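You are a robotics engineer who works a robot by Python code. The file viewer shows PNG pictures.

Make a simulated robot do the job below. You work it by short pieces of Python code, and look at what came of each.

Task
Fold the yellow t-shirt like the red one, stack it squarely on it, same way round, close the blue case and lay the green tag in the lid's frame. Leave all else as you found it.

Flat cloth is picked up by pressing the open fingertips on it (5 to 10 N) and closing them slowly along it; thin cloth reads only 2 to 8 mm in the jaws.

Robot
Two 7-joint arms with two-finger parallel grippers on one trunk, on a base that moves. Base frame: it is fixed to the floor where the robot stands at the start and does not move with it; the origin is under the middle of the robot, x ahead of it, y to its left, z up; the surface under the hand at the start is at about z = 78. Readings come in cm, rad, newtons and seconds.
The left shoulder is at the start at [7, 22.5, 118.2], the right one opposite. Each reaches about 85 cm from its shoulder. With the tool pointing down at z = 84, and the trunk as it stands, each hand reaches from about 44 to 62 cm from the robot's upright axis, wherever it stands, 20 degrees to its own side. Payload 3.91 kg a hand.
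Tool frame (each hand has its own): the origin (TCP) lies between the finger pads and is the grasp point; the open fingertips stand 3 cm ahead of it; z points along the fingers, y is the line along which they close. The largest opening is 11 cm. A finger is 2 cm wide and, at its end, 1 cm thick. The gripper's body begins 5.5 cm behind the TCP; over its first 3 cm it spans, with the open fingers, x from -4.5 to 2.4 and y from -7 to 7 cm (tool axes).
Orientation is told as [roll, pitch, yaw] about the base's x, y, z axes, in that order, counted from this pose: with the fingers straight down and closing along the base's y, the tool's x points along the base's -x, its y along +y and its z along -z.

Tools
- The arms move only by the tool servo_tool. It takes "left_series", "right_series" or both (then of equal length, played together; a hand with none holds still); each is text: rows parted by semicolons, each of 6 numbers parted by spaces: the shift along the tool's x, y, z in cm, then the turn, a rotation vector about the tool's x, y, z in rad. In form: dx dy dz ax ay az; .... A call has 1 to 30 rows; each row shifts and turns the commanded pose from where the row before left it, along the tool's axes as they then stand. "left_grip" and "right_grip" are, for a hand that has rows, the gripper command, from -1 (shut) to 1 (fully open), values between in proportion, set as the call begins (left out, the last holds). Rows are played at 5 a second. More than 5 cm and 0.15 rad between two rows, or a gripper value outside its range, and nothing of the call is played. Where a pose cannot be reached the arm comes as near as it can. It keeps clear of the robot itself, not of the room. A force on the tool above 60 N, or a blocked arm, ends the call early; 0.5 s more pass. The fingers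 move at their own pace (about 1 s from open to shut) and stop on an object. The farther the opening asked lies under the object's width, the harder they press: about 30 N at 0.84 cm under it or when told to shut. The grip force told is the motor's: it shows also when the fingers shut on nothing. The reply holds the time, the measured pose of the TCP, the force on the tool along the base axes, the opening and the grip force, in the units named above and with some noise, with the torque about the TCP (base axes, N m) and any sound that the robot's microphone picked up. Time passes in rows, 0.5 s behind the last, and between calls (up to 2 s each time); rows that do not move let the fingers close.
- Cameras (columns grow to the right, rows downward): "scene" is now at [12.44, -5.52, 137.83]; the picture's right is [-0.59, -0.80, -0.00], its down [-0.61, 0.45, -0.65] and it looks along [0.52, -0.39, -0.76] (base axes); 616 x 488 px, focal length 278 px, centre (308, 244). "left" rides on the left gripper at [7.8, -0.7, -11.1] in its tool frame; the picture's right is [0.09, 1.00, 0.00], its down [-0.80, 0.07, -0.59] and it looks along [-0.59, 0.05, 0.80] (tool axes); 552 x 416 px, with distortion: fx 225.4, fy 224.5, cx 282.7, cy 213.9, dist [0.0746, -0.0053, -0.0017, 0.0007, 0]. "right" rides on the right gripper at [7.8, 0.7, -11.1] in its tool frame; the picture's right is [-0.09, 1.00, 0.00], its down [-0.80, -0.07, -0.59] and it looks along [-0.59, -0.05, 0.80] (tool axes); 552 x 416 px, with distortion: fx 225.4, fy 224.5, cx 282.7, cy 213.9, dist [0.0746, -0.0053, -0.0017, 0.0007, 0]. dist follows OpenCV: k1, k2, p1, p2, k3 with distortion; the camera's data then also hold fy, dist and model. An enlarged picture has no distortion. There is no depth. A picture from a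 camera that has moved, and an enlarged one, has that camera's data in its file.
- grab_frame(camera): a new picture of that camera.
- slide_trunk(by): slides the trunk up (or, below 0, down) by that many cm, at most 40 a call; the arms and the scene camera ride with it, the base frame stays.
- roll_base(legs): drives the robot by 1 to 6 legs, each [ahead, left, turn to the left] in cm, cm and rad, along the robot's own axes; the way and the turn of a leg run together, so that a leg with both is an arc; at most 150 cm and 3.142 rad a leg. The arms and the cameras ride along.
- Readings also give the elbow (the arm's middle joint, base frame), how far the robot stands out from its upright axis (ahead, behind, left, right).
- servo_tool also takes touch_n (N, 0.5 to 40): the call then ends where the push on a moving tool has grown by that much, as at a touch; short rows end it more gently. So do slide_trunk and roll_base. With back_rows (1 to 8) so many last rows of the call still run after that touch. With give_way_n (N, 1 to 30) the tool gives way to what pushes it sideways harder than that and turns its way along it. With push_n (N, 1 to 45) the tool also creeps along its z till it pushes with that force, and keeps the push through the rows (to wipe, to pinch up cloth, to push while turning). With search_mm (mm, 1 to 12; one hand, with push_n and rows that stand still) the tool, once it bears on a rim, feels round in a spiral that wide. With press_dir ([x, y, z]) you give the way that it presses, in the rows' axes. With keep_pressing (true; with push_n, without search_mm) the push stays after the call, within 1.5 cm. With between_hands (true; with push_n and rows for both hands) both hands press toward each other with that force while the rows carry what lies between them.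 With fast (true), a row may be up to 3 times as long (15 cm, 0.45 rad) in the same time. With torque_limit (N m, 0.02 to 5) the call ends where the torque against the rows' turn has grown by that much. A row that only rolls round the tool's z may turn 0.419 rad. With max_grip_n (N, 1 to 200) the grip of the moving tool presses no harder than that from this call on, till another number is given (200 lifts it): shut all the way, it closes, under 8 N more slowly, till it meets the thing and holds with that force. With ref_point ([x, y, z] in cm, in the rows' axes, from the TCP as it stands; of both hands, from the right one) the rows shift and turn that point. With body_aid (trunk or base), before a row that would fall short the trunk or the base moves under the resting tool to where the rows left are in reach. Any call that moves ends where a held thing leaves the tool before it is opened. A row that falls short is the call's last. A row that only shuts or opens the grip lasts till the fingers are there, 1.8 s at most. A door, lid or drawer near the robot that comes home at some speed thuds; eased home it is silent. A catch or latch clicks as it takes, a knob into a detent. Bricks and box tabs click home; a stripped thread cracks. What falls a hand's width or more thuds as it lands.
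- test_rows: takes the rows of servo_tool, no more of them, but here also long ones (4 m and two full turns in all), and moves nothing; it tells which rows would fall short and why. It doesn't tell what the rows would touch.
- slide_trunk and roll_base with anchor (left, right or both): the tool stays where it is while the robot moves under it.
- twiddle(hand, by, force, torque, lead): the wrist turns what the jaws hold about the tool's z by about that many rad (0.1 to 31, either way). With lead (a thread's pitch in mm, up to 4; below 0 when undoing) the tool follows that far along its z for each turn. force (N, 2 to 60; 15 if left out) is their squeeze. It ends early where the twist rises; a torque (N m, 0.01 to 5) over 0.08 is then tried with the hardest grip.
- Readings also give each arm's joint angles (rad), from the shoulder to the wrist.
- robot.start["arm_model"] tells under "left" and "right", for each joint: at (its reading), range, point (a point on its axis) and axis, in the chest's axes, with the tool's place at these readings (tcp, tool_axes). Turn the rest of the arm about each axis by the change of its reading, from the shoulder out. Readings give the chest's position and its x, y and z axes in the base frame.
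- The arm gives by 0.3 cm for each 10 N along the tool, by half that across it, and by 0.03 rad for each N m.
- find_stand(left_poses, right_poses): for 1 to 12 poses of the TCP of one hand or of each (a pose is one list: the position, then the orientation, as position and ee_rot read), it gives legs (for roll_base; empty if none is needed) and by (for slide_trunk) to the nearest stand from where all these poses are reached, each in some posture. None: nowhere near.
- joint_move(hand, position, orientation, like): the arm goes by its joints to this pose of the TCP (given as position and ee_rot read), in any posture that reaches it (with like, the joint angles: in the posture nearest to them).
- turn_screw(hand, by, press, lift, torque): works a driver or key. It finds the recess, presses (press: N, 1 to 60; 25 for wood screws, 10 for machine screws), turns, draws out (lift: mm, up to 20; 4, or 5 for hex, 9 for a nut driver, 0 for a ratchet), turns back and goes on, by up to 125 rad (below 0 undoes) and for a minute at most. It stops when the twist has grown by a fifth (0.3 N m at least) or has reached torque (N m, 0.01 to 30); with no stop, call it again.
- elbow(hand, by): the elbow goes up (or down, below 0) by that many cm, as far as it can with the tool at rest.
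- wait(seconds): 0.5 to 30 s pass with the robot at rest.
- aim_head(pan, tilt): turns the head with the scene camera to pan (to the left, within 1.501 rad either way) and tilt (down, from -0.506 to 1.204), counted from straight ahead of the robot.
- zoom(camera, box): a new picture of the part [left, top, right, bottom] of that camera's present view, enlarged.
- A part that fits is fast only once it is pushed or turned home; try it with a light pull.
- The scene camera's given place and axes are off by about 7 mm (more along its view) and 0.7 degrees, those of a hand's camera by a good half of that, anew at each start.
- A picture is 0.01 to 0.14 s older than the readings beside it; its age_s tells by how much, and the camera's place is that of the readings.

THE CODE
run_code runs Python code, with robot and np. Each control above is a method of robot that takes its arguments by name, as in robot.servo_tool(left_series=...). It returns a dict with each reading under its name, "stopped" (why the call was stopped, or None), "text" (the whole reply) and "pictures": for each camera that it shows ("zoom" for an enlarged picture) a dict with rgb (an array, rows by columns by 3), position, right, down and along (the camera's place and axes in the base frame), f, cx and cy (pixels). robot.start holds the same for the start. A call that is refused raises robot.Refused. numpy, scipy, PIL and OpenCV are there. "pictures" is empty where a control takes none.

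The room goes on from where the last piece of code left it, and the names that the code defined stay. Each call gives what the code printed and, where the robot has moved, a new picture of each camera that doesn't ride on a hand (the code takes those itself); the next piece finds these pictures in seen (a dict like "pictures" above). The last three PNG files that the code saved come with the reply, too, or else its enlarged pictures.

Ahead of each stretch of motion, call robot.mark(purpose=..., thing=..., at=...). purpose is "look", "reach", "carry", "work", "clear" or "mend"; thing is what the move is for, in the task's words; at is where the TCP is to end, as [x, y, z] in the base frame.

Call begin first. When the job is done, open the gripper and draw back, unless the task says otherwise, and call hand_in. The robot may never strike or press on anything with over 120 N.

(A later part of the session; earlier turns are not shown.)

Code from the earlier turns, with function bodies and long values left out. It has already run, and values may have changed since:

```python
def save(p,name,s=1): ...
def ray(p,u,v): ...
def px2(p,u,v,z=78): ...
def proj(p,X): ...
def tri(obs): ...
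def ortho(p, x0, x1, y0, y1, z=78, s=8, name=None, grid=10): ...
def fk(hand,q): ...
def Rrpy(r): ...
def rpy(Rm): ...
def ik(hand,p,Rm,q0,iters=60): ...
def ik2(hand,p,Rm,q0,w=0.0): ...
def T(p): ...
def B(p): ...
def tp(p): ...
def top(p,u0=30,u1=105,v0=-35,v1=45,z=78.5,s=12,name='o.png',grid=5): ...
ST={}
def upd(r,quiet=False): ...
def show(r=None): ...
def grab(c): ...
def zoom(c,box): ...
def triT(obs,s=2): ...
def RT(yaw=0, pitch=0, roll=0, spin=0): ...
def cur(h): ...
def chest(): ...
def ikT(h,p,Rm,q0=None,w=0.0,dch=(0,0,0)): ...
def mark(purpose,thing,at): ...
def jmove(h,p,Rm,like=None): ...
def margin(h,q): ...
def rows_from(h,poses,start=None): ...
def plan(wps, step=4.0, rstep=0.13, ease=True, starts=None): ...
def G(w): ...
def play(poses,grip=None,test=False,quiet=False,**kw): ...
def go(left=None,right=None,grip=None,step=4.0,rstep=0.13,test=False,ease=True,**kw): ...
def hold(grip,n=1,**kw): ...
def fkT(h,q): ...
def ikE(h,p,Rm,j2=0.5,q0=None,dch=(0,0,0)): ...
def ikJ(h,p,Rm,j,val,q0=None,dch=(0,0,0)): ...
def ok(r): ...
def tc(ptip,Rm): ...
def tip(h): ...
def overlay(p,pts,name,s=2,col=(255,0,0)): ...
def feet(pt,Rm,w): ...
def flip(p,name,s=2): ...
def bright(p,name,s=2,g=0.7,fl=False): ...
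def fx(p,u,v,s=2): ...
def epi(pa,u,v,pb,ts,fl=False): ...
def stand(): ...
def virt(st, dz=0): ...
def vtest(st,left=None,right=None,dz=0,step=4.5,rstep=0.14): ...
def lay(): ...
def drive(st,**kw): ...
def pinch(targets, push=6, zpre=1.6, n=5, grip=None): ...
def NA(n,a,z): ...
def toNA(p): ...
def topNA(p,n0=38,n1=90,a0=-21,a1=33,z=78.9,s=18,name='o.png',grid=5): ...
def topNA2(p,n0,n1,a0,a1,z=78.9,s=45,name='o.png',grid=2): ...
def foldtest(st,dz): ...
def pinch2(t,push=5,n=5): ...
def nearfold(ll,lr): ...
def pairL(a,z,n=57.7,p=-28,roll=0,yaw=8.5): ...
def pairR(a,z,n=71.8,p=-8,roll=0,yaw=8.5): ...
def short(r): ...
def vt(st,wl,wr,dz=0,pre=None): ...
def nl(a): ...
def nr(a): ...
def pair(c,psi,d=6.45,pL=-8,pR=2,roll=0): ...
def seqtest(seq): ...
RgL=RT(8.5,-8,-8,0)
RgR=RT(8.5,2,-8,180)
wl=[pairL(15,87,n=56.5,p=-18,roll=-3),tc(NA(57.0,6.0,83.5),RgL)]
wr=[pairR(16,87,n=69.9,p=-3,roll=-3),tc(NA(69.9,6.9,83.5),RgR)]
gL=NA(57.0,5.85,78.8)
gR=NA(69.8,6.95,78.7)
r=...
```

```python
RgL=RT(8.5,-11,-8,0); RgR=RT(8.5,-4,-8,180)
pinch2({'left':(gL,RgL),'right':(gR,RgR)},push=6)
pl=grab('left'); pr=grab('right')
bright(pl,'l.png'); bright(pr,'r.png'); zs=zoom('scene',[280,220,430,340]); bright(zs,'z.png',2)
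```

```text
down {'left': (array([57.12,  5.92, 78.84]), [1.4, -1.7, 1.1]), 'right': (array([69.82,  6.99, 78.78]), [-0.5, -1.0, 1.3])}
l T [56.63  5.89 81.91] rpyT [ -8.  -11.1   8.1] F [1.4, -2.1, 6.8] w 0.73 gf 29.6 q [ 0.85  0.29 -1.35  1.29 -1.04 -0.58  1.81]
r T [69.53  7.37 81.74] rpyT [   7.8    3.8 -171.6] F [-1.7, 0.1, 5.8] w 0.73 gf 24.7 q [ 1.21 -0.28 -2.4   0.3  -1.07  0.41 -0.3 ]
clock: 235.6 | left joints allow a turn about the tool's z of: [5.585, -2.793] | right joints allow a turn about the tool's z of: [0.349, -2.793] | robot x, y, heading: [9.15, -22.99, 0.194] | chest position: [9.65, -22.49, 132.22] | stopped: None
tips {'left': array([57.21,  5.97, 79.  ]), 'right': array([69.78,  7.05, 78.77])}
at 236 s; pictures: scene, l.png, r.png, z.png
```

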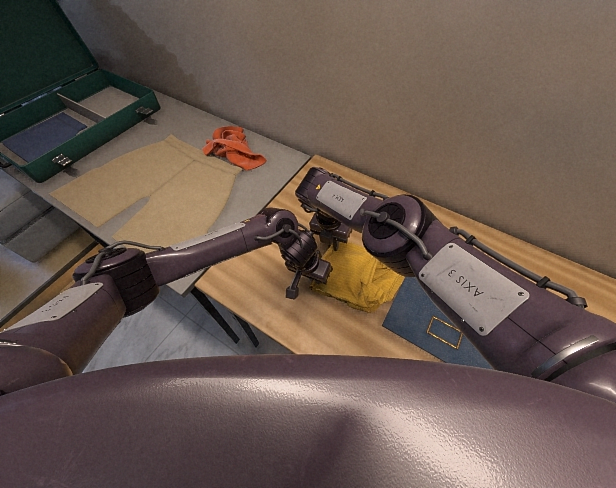

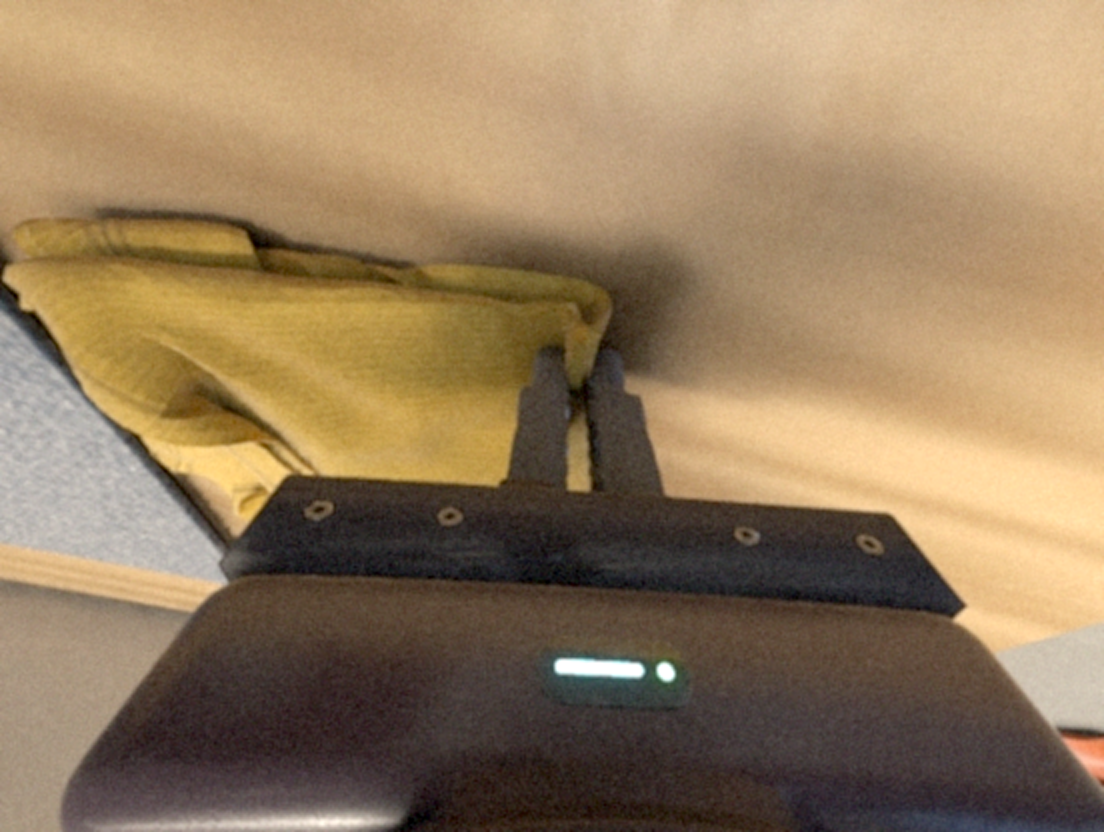

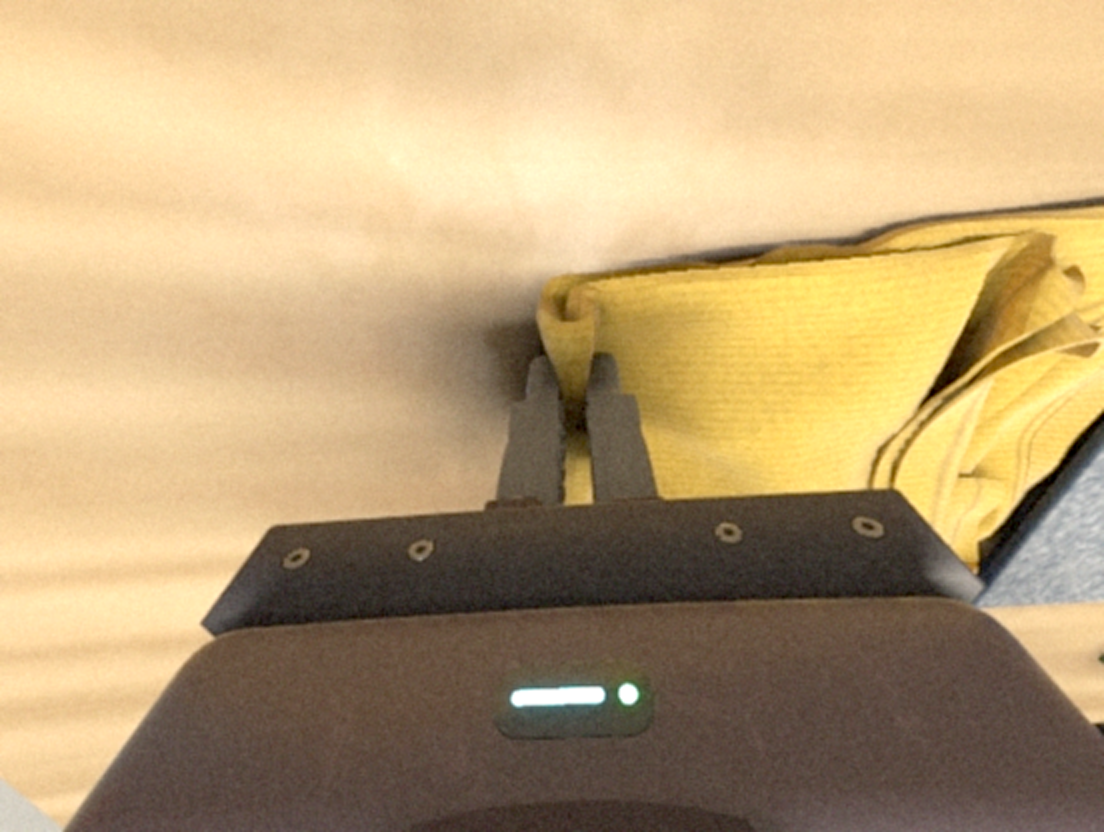

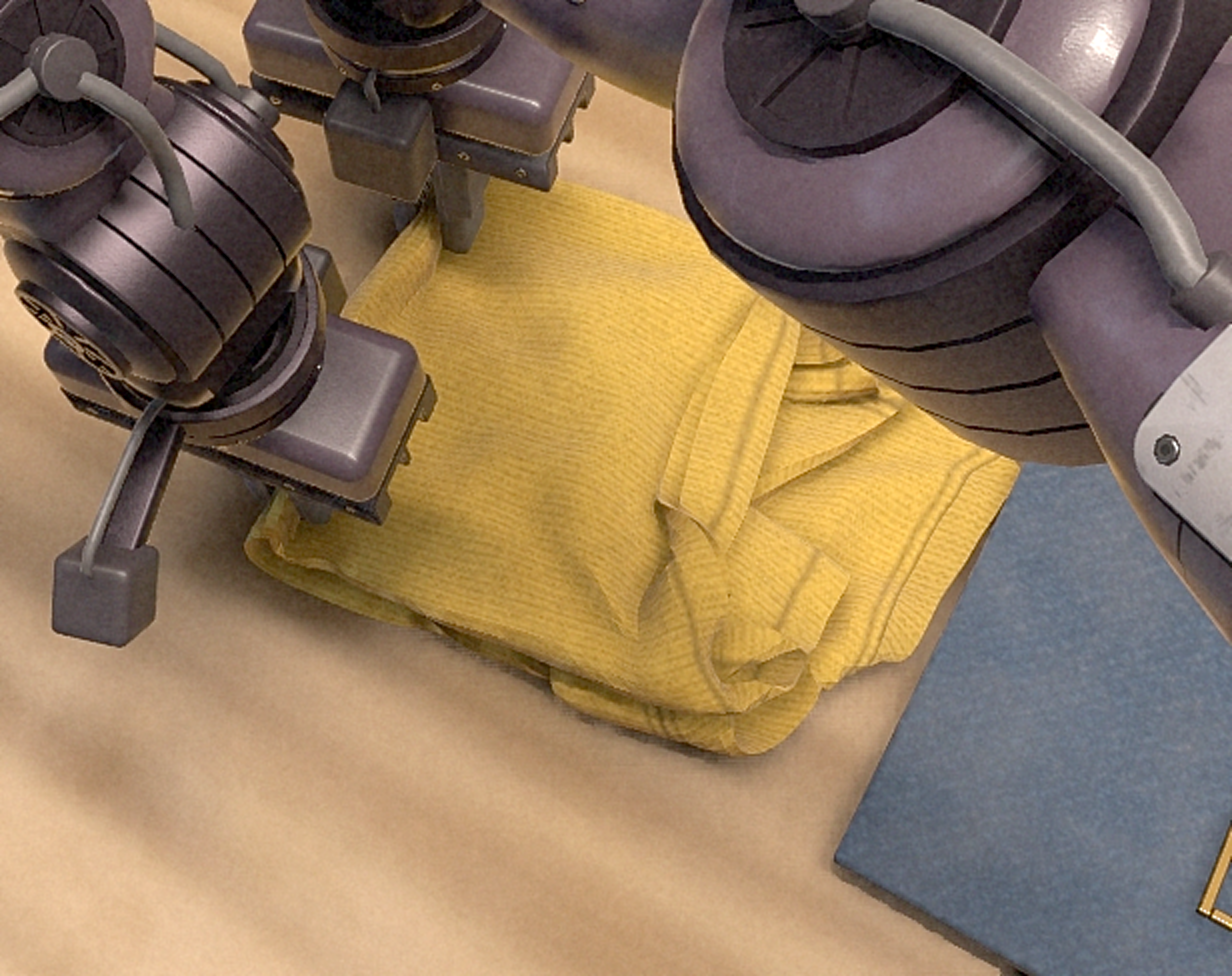

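```python
D=6.35
P=[pair(NA(63.45,7.2,83),8.0,D,-11,-4,-6),pair(NA(63.3,10.5,91),7,D,-10,-3,-3),pair(NA(63.0,16,99.5),4,D,-9,-1,0),pair(NA(62.8,19,105),0,D,-8,0,0)]
wl=[p[0] for p in P]; wr=[p[1] for p in P]
r=go(left=wl,right=wr,step=2.4,test=True)
if ok(r):
    mark('carry','yellow t-shirt',[49,-56,86])
    go(left=wl,right=wr,step=2.4)
    pl=grab('left'); pr=grab('right')
    bright(pl,'l.png'); bright(pr,'r.png'); zs=zoom('scene',[280,170,490,340]); bright(zs,'z.png',2)
```

```text
14 rows: every row is in reach
l T [ 58.58  -6.18 107.63] rpyT [ 0.2 -7.8  0.3] F [0.7, -3.1, 0.3] w 0.7 gf 30.1 q [ 1.68 -0.08 -1.63  1.51 -1.45 -0.01  2.62]
r T [ 71.55  -6.41 107.86] rpyT [   0.1    0.1 -179.9] F [-1.2, 1.2, 0.4] w 0.73 gf 24.1 q [ 1.97  0.61 -2.07  1.62 -1.29  0.3  -0.04]
clock: 239.6 | left joints allow a turn about the tool's z of: [4.538, -0.349] | right joints allow a turn about the tool's z of: [2.967, -3.142] | robot x, y, heading: [9.15, -22.99, 0.194] | chest position: [9.86, -22.72, 132.26] | stopped: None
at 240 s; pictures: scene, l.png, r.png, z.png
```

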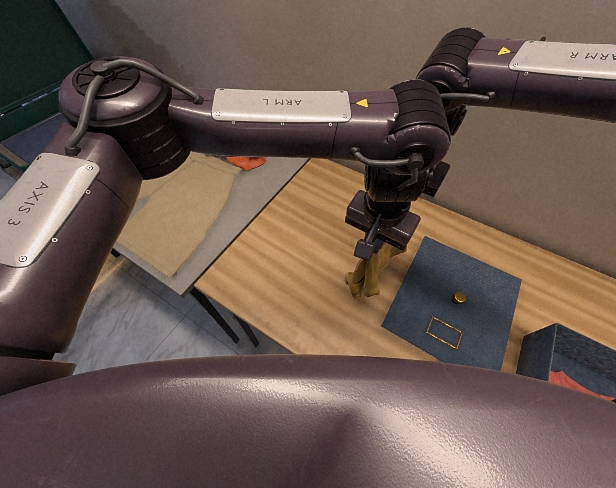

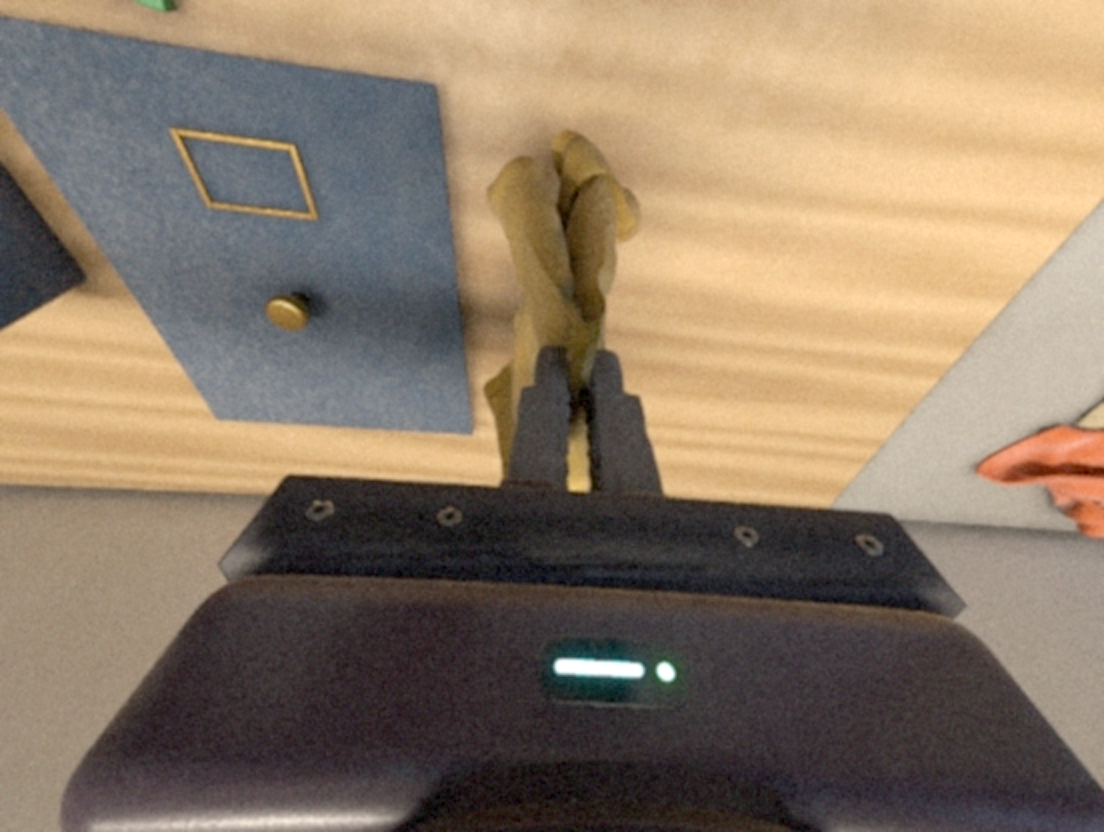

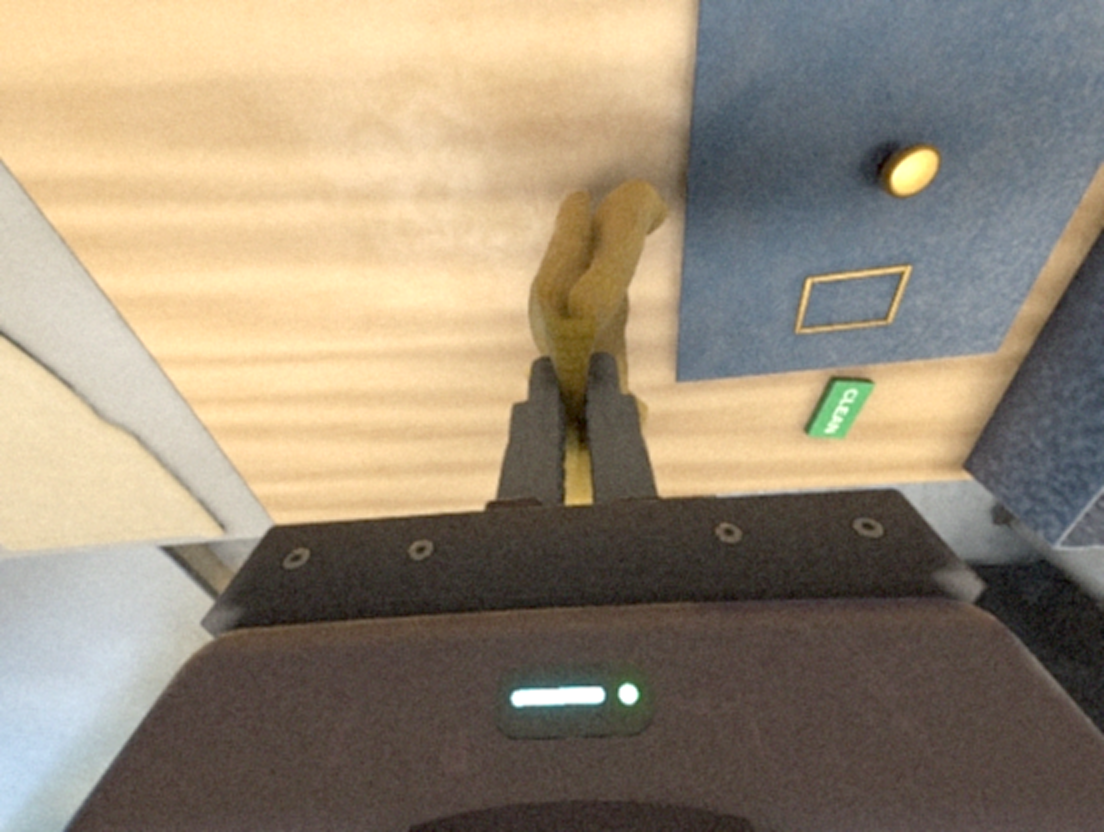

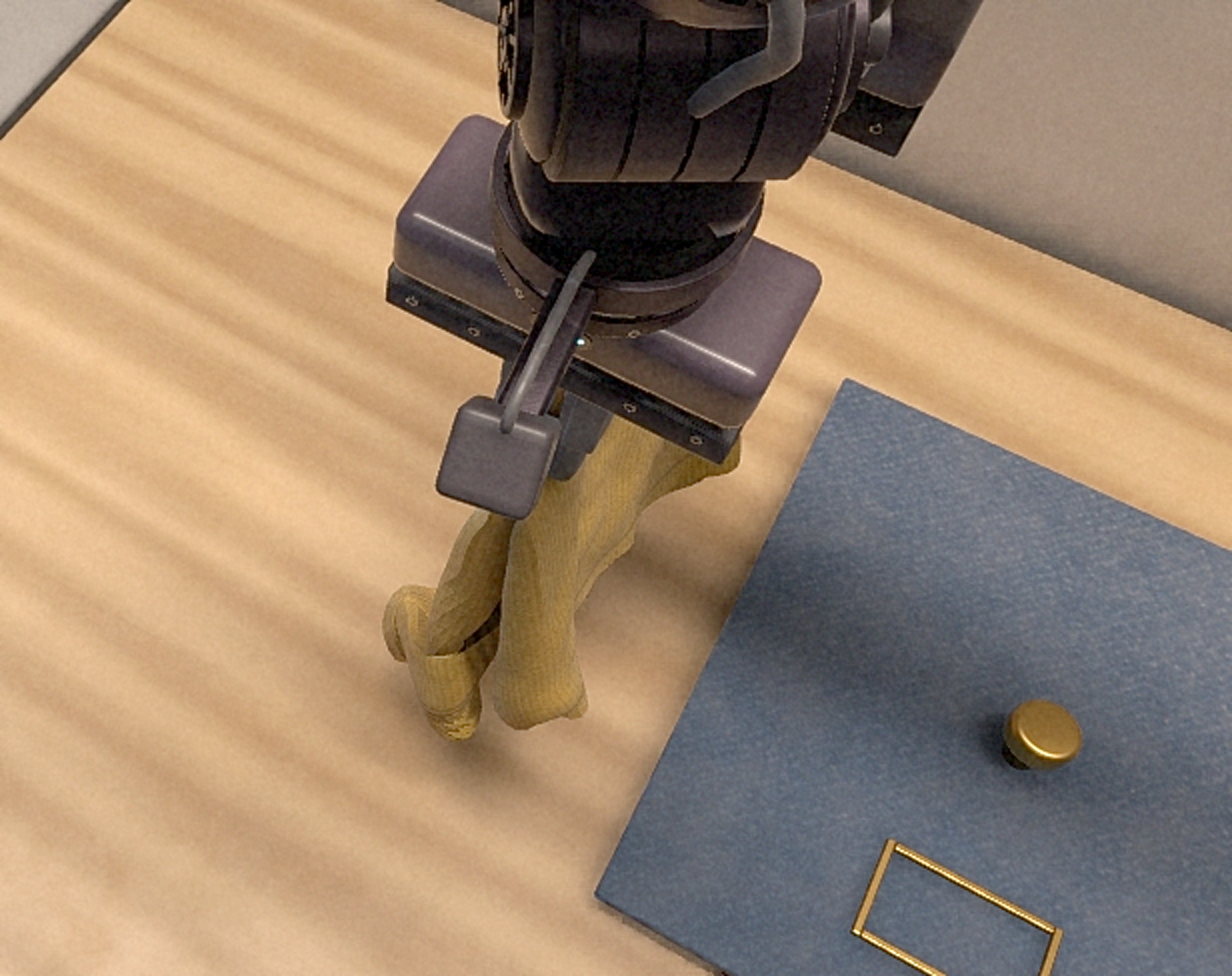

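```python
s0=stand()
def rel(ahead,left,z,st=None):
    st=stand() if st is None else st; h=np.radians(st[2])
    return np.array([st[0]+ahead*np.cos(h)-left*np.sin(h),st[1]+ahead*np.sin(h)+left*np.cos(h),z])
for s1 in ([10,-50,0],[12,-52,0],[12,-50,-8],[9,-54,0]):
    f=virt(s1)
    end=[f(w) for w in pair([67,-62.3,115],-90,D,-6,4)]
    c0=(tip('left')+tip('right'))/2; c1=(end[0][0]+end[1][0])/2-[0,0,3]
    psi1=-90+s0[2]-s1[2]
    seq=[(s0,0,pair(c0+(c1-c0)*k,psi1*k,D,-8+2*k,4*k)) for k in (0.2,0.4,0.6,0.8,1)]
    seq+=[(s1,0,pair([u,-62.3,z],-90,D,-6,4)) for u,z in [(68.5,108),(68.5,103),(64,98),(60,94),(53,86),(49,82.5),(46,84)]]
    r=seqtest(seq); print(s1,r['text'][:700],'\n')
```

```text
[10, -50, 0] every row is in reach 

[12, -52, 0] every row is in reach 

[12, -50, -8] every row is in reach 

[9, -54, 0] every row is in reach
at 240 s; pictures: scene
```

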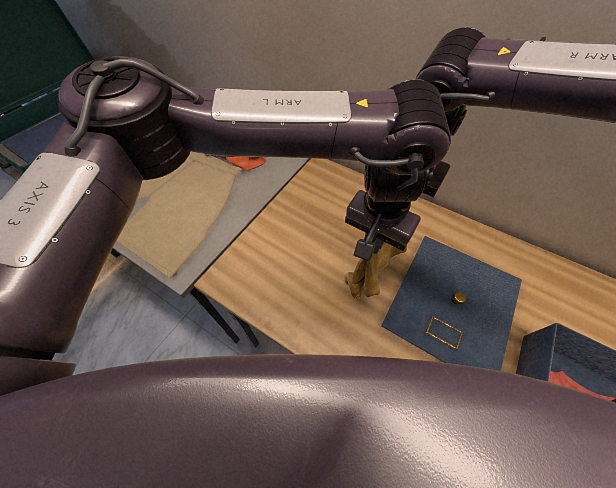

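```python
s1=[10,-50,0]; f=virt(s1)
end=[f(w) for w in pair([67,-62.3,116],-90,D,-6,4)]
c0=(tip('left')+tip('right'))/2; c1=(end[0][0]+end[1][0])/2-[0,0,3]
psi1=-90+s0[2]-s1[2]
P=[pair(c0+(c1-c0)*k,psi1*k,D,-8+2*k,4*k) for k in (0.2,0.4,0.6,0.8,1)]
wl=[p[0] for p in P]; wr=[p[1] for p in P]
r=go(left=wl,right=wr,step=2.4,rstep=0.09,test=True)
if ok(r):
    r=go(left=wl,right=wr,step=2.4,rstep=0.09)
    zs=zoom('scene',[200,130,480,360]); bright(zs,'z0.png',2)
    if not r['stopped'] and min(ST['left_gripper_width'] if 'left_gripper_width' in ST else 1,1)>0.3:
        drive(s1)
    pl=grab('left'); pr=grab('right')
    bright(pl,'l.png'); bright(pr,'r.png')
print([k for k in ST])
```

```text
13 rows: every row is in reach
l T [ 68.02   7.63 118.99] rpyT [  0.2  -6.  -57.8] F [1.3, -2.6, 1.1] w 0.68 gf 30.3 q [ 2.12 -0.15 -2.14  1.01 -1.18  0.83  1.2 ]
r T [ 75.05  -3.72 119.  ] rpyT [ -0.1  -4.  122.5] F [-1.6, 0.7, 0.2] w 0.7 gf 23.9 q [ 2.21  0.47 -2.2   1.39 -1.31  0.65  0.84]
clock: 244.1 | left joints allow a turn about the tool's z of: [4.712, -1.92] | right joints allow a turn about the tool's z of: [2.094, -4.014] | robot x, y, heading: [9.15, -22.99, 0.194] | chest position: [9.91, -22.68, 132.25] | stopped: None
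l T [ 67.26 -54.73 118.99] rpyT [  0.2  -5.9 -89.2] F [-0.3, -2.3, 0.6] w 0.65 gf 29.7 q [ 2.12 -0.15 -2.14  1.01 -1.18  0.83  1.2 ]
r T [ 67.35 -68.08 119.02] rpyT [-0.2 -4.1 91.1] F [0.5, 1.2, 0.8] w 0.7 gf 24.0 q [ 2.21  0.47 -2.2   1.39 -1.31  0.65  0.84]
clock: 247.3 | robot x, y, heading: [-8.0, -50.14, -0.355] | chest position: [-7.8, -50.48, 132.25] | stopped: None
stand [ 10.59 -49.66   0.76]
['stopped', 'text', 'clock', 'left_position', 'left_ee_rot', 'left_wrist_force', 'left_wrist_torque', 'left_grip_width', 'left_gripper_force', 'left_joint angles', 'left_elbow', 'right_position', 'right_ee_rot', 'right_wrist_force', 'right_wrist_torque', 'right_grip_width', 'right_gripper_force', 'right_joint angles', 'right_elbow', 'trunk travel left (down, up)', 'robot x, y, heading', 'stands out', 'chest position', 'chest axes', 'head pan, tilt', 'arm_model', "right joints allow a turn about the tool's z of", 'left_mean force', 'right_mean force', 'right hand out of reach, approached as far as the arm can', 'stopped in row 6 (right hand)', "left joints allow a turn about the tool's z of"]
at 249 s; pictures: scene, z0.png, l.png, r.png
```

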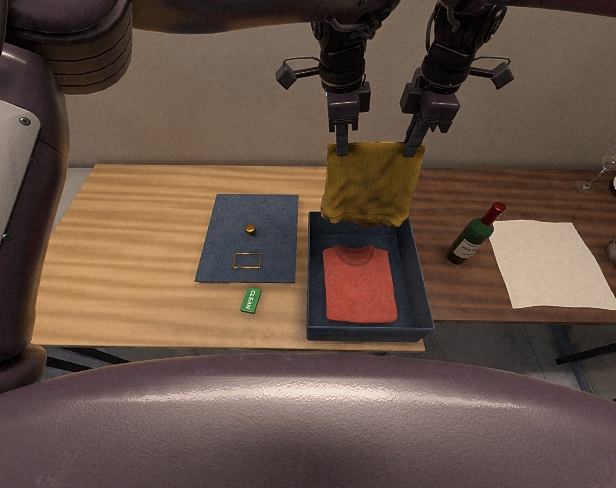

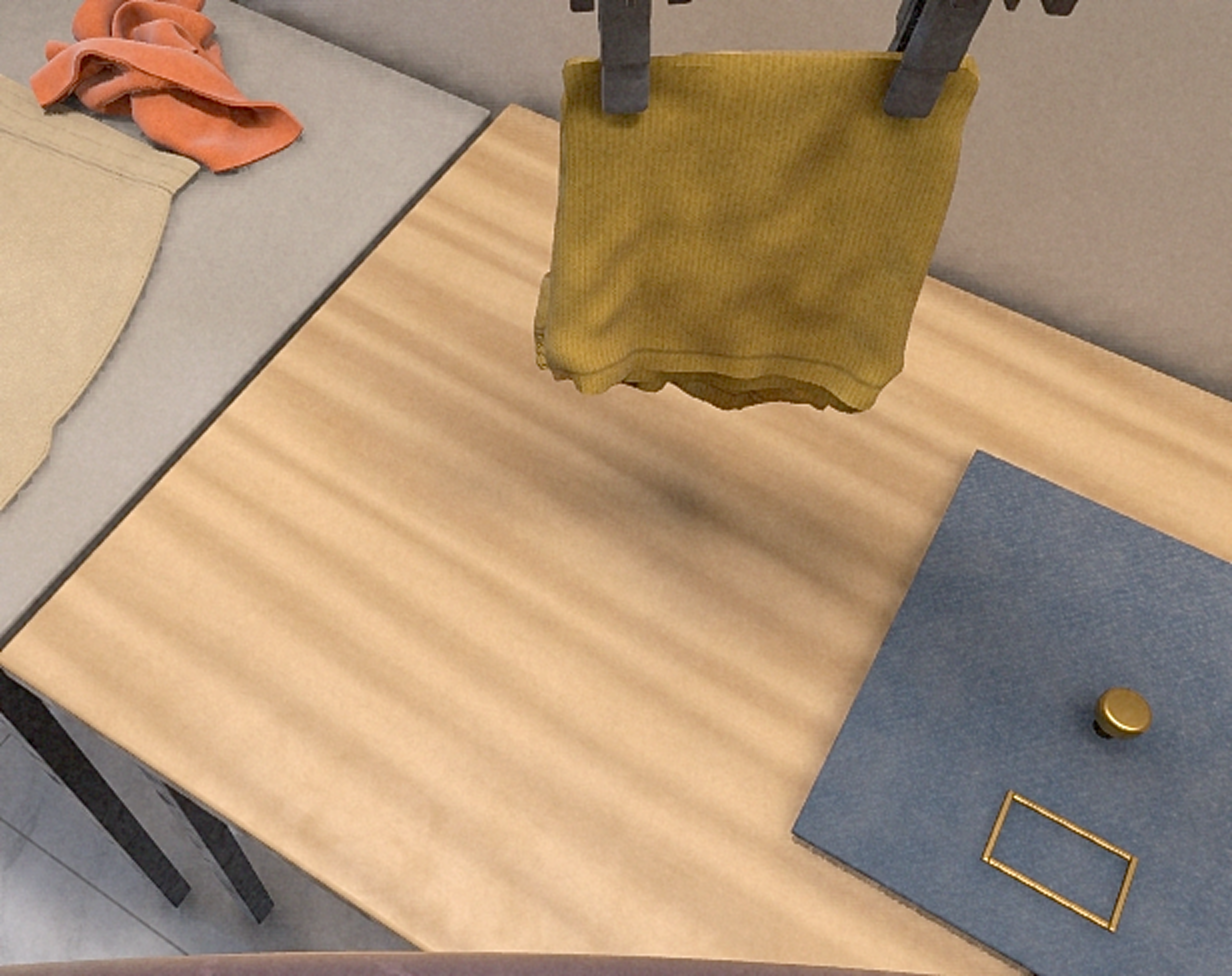

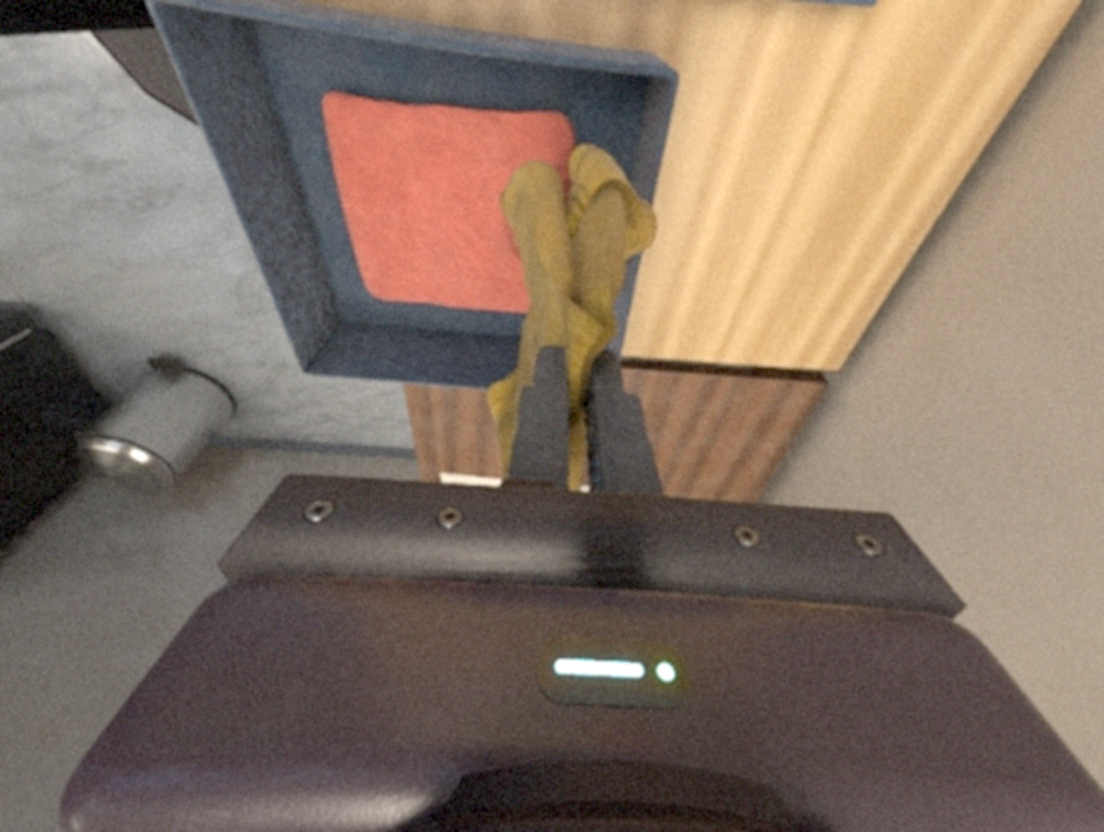

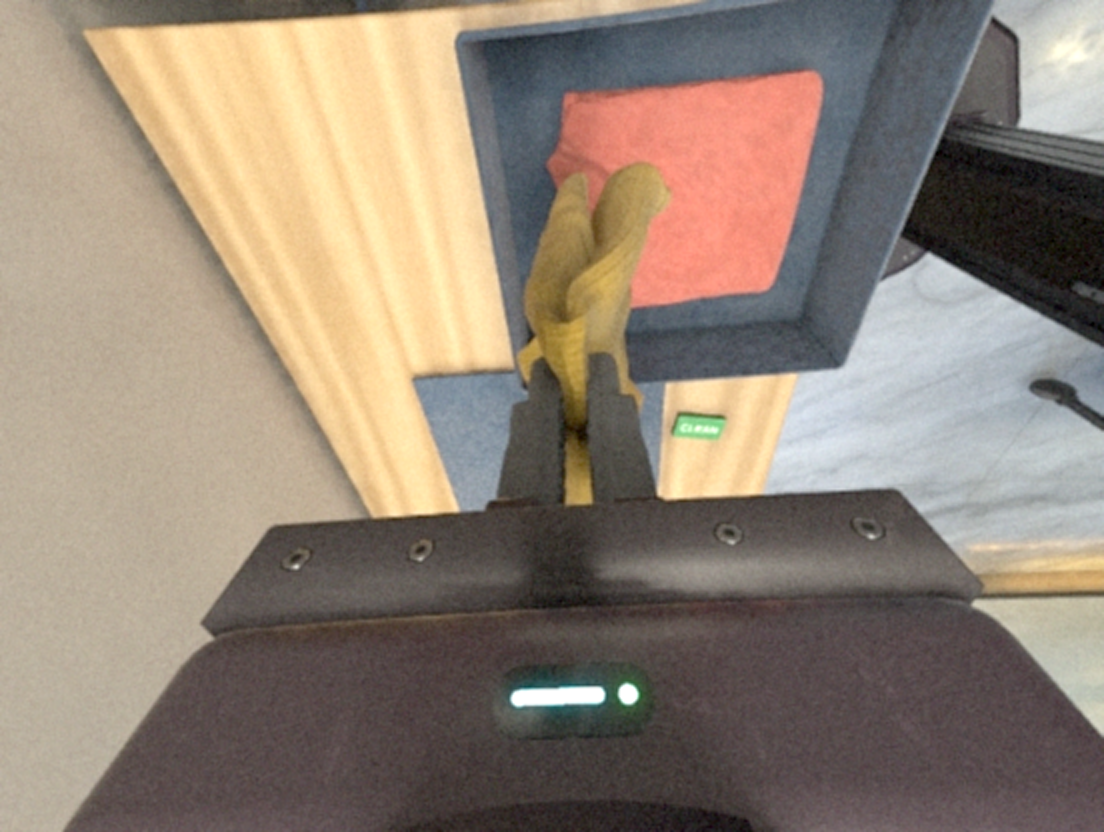

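```python
ps=grab('scene'); pl=grab('left'); pr=grab('right')
zc=zoom('scene',[285,200,465,350]); bright(zc,'zc.png',2)
zy=zoom('scene',[300,125,450,245]); bright(zy,'zy.png',2)
top(zc,35,80,-85,-40,80,22,'tc.png')
print(zc['rgb'].shape,ST['right_elbow'],T(ST['right_elbow']))
```

```text
(488, 616, 3) [7.7, -92.7, 147.8] [ 40.56 -83.71 147.8 ]
at 249 s; pictures: zc.png, zy.png, tc.png
```

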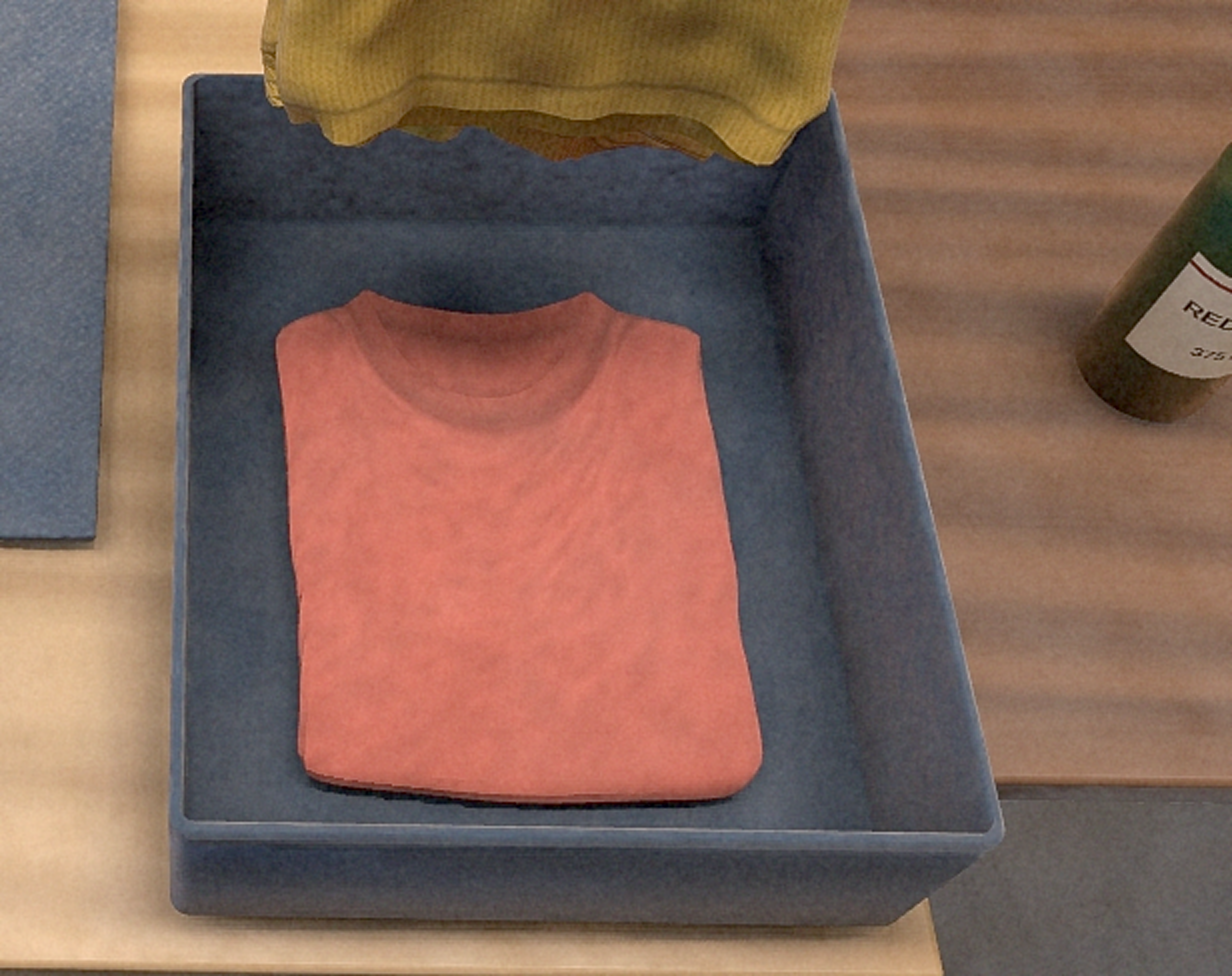

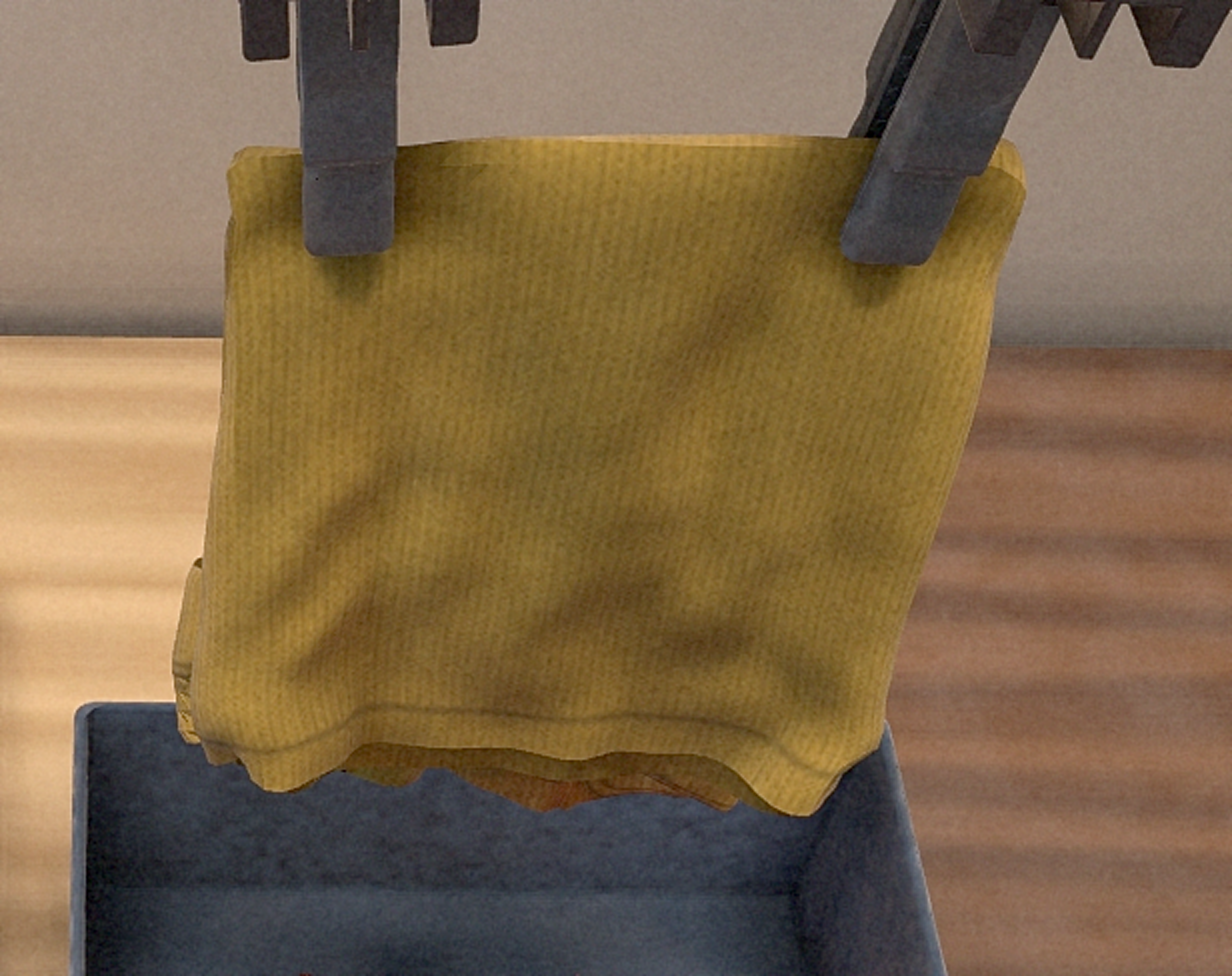

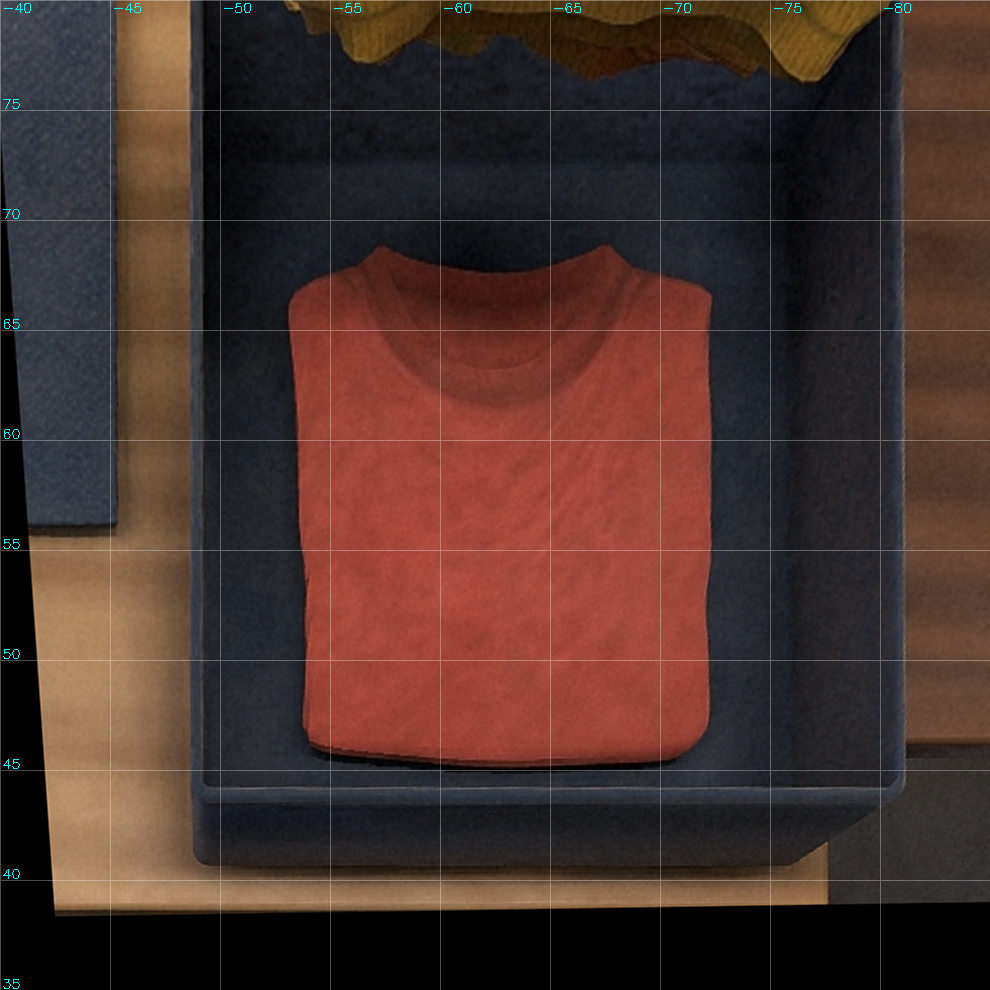

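```python
def pt(name,obs):
    X,e=triT(obs); print(name,X.round(2),e); return X
pt('red near-left',[(pl,325,95),(pr,770,291),(zc,308,772)])
pt('red near-right',[(pl,374,297),(pr,818,73),(zc,755,785)])
pt('red l shoulder',[(pl,567,115),(zc,279,330)])
pt('red r shoulder',[(pr,565,93),(zc,699,335)])
pt('red r collar',[(pr,547,163),(zc,587,292)])
pt('rim far-left',[(pl,678,68),(zc,184,75)])
pt('rim near-right',[(pl,303,372),(zc,1003,843)])
pt('rim near-left',[(pr,844,367),(zc,169,836)])
pt('rim far-right',[(pr,456,34),(zc,831,86)])
print('tips',tip('left'),tip('right'))
for nm,(u,v) in dict(ltip=(348,254),rtip=(882,262),topL=(232,150),topR=(1020,145),botL=(178,740),hemL=(272,792),hemR=(805,816),botR=(884,742),collar=(545,811)).items():
    o,d=ray(zy,u/2,v/2); o=T(o); d=T(d)
    print(nm,[(uu,(o+d*(uu-o[0])/d[0])[1:].round(1).tolist()) for uu in (64,66,68,70)])
```

```text
red near-left [ 46.11 -53.93  81.13] [0.58, 0.49, 0.33]
red near-right [ 46.24 -71.97  80.08] [0.63, 0.31, 0.38]
red l shoulder [ 67.02 -53.27  79.23] [0.08, 0.08]
red r shoulder [ 67.   -72.4   79.51] [0.2, 0.2]
red r collar [ 69.05 -67.45  79.85] [0.18, 0.18]
rim far-left [ 74.16 -48.7   88.83] [0.16, 0.16]
rim near-right [ 41.3  -77.07  89.1 ] [0.12, 0.12]
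rim near-left [ 40.66 -48.94  90.24] [0.11, 0.11]
rim far-right [ 73.81 -76.63  89.27] [0.26, 0.26]
tips [ 67.27 -55.03 116.01] [ 67.36 -67.86 116.03]
ltip [(64, [-55.0, 117.1]), (66, [-55.3, 115.4]), (68, [-55.5, 113.7]), (70, [-55.8, 112.0])]
rtip [(64, [-66.7, 117.0]), (66, [-67.6, 115.3]), (68, [-68.5, 113.6]), (70, [-69.3, 111.9])]
topL [(64, [-52.3, 119.8]), (66, [-52.4, 118.2]), (68, [-52.5, 116.7]), (70, [-52.7, 115.1])]
topR [(64, [-68.7, 120.1]), (66, [-69.6, 118.5]), (68, [-70.6, 117.0]), (70, [-71.5, 115.5])]
botL [(64, [-51.9, 99.8]), (66, [-52.0, 97.3]), (68, [-52.1, 94.7]), (70, [-52.3, 92.2])]
hemL [(64, [-54.8, 97.4]), (66, [-55.0, 94.7]), (68, [-55.3, 92.1]), (70, [-55.5, 89.4])]
hemR [(64, [-70.6, 96.5]), (66, [-71.6, 93.8]), (68, [-72.7, 91.1]), (70, [-73.7, 88.4])]
botR [(64, [-71.9, 100.1]), (66, [-73.0, 97.6]), (68, [-74.1, 95.0]), (70, [-75.2, 92.5])]
collar [(64, [-62.9, 96.6]), (66, [-63.6, 93.9]), (68, [-64.2, 91.2]), (70, [-64.9, 88.5])]
at 249 s; pictures: none, as the robot has not moved
```

```python
def alongv(p,u,v,vs):
    o,d=ray(p,u/2,v/2); o=T(o); d=T(d)
    return [(vv,(o+d*(vv-o[1])/d[1])[[0,2]].round(1).tolist()) for vv in vs]
print('L hem low',alongv(pl,535,162,(-52.5,-53.5,-55)))
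print('L hem flare',alongv(pl,501,200,(-53,-55,-57)))
print('L chest low',alongv(pl,590,145,(-52,-53,-54)))
print('L bulge',alongv(pl,655,220,(-54,-56,-57,-58)))
print('L far hem',alongv(pl,488,392,(-68,-70,-72)))
print('R chest low',alongv(pr,578,174,(-72,-71,-70)))
print('R hem low',alongv(pr,645,164,(-73,-72,-71)))
print('R hem flare',alongv(pr,672,197,(-72,-71,-70)))
print('R bulge',alongv(pr,518,358,(-60,-58,-57,-55)))
pt('bulge',[(pl,655,220),(pr,518,358)]); pt('hemR',[(pl,488,392),(pr,672,197),(zy,805,816)]);pt('hemL',[(pl,501,200),(pr,643,400),(zy,272,792)])
zl=zoom('left',[220,50,360,200]); bright(zl,'zl.png',2); zr=zoom('right',[230,60,370,210]); bright(zr,'zr.png',2)
```

```text
L hem low [(-52.5, [65.1, 99.4]), (-53.5, [65.0, 95.0]), (-55, [64.7, 88.4])]
L hem flare [(-53, [63.8, 105.0]), (-55, [63.1, 98.3]), (-57, [62.4, 91.7])]
L chest low [(-52, [68.3, 96.1]), (-53, [68.7, 90.8]), (-54, [69.0, 85.5])]
L bulge [(-54, [72.1, 102.2]), (-56, [73.5, 95.6]), (-57, [74.2, 92.3]), (-58, [74.9, 89.0])]
L far hem [(-68, [62.4, 101.3]), (-70, [62.1, 98.8]), (-72, [61.7, 96.3])]
R chest low [(-72, [66.6, 107.8]), (-71, [66.5, 103.0]), (-70, [66.5, 98.2])]
R hem low [(-73, [64.4, 112.1]), (-72, [63.7, 107.1]), (-71, [63.0, 102.1])]
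R hem flare [(-72, [63.5, 112.3]), (-71, [62.7, 108.5]), (-70, [62.0, 104.6])]
R bulge [(-60, [71.3, 102.4]), (-58, [71.8, 99.1]), (-57, [72.1, 97.5]), (-55, [72.6, 94.2])]
bulge [ 72.89 -55.92  95.87] [0.57, 0.57]
hemR [ 61.56 -69.04 100.1 ] [0.66, 0.54, 0.26]
hemL [ 62.49 -54.37 100.07] [0.78, 0.58, 0.43]
at 249 s; pictures: zl.png, zr.png
```

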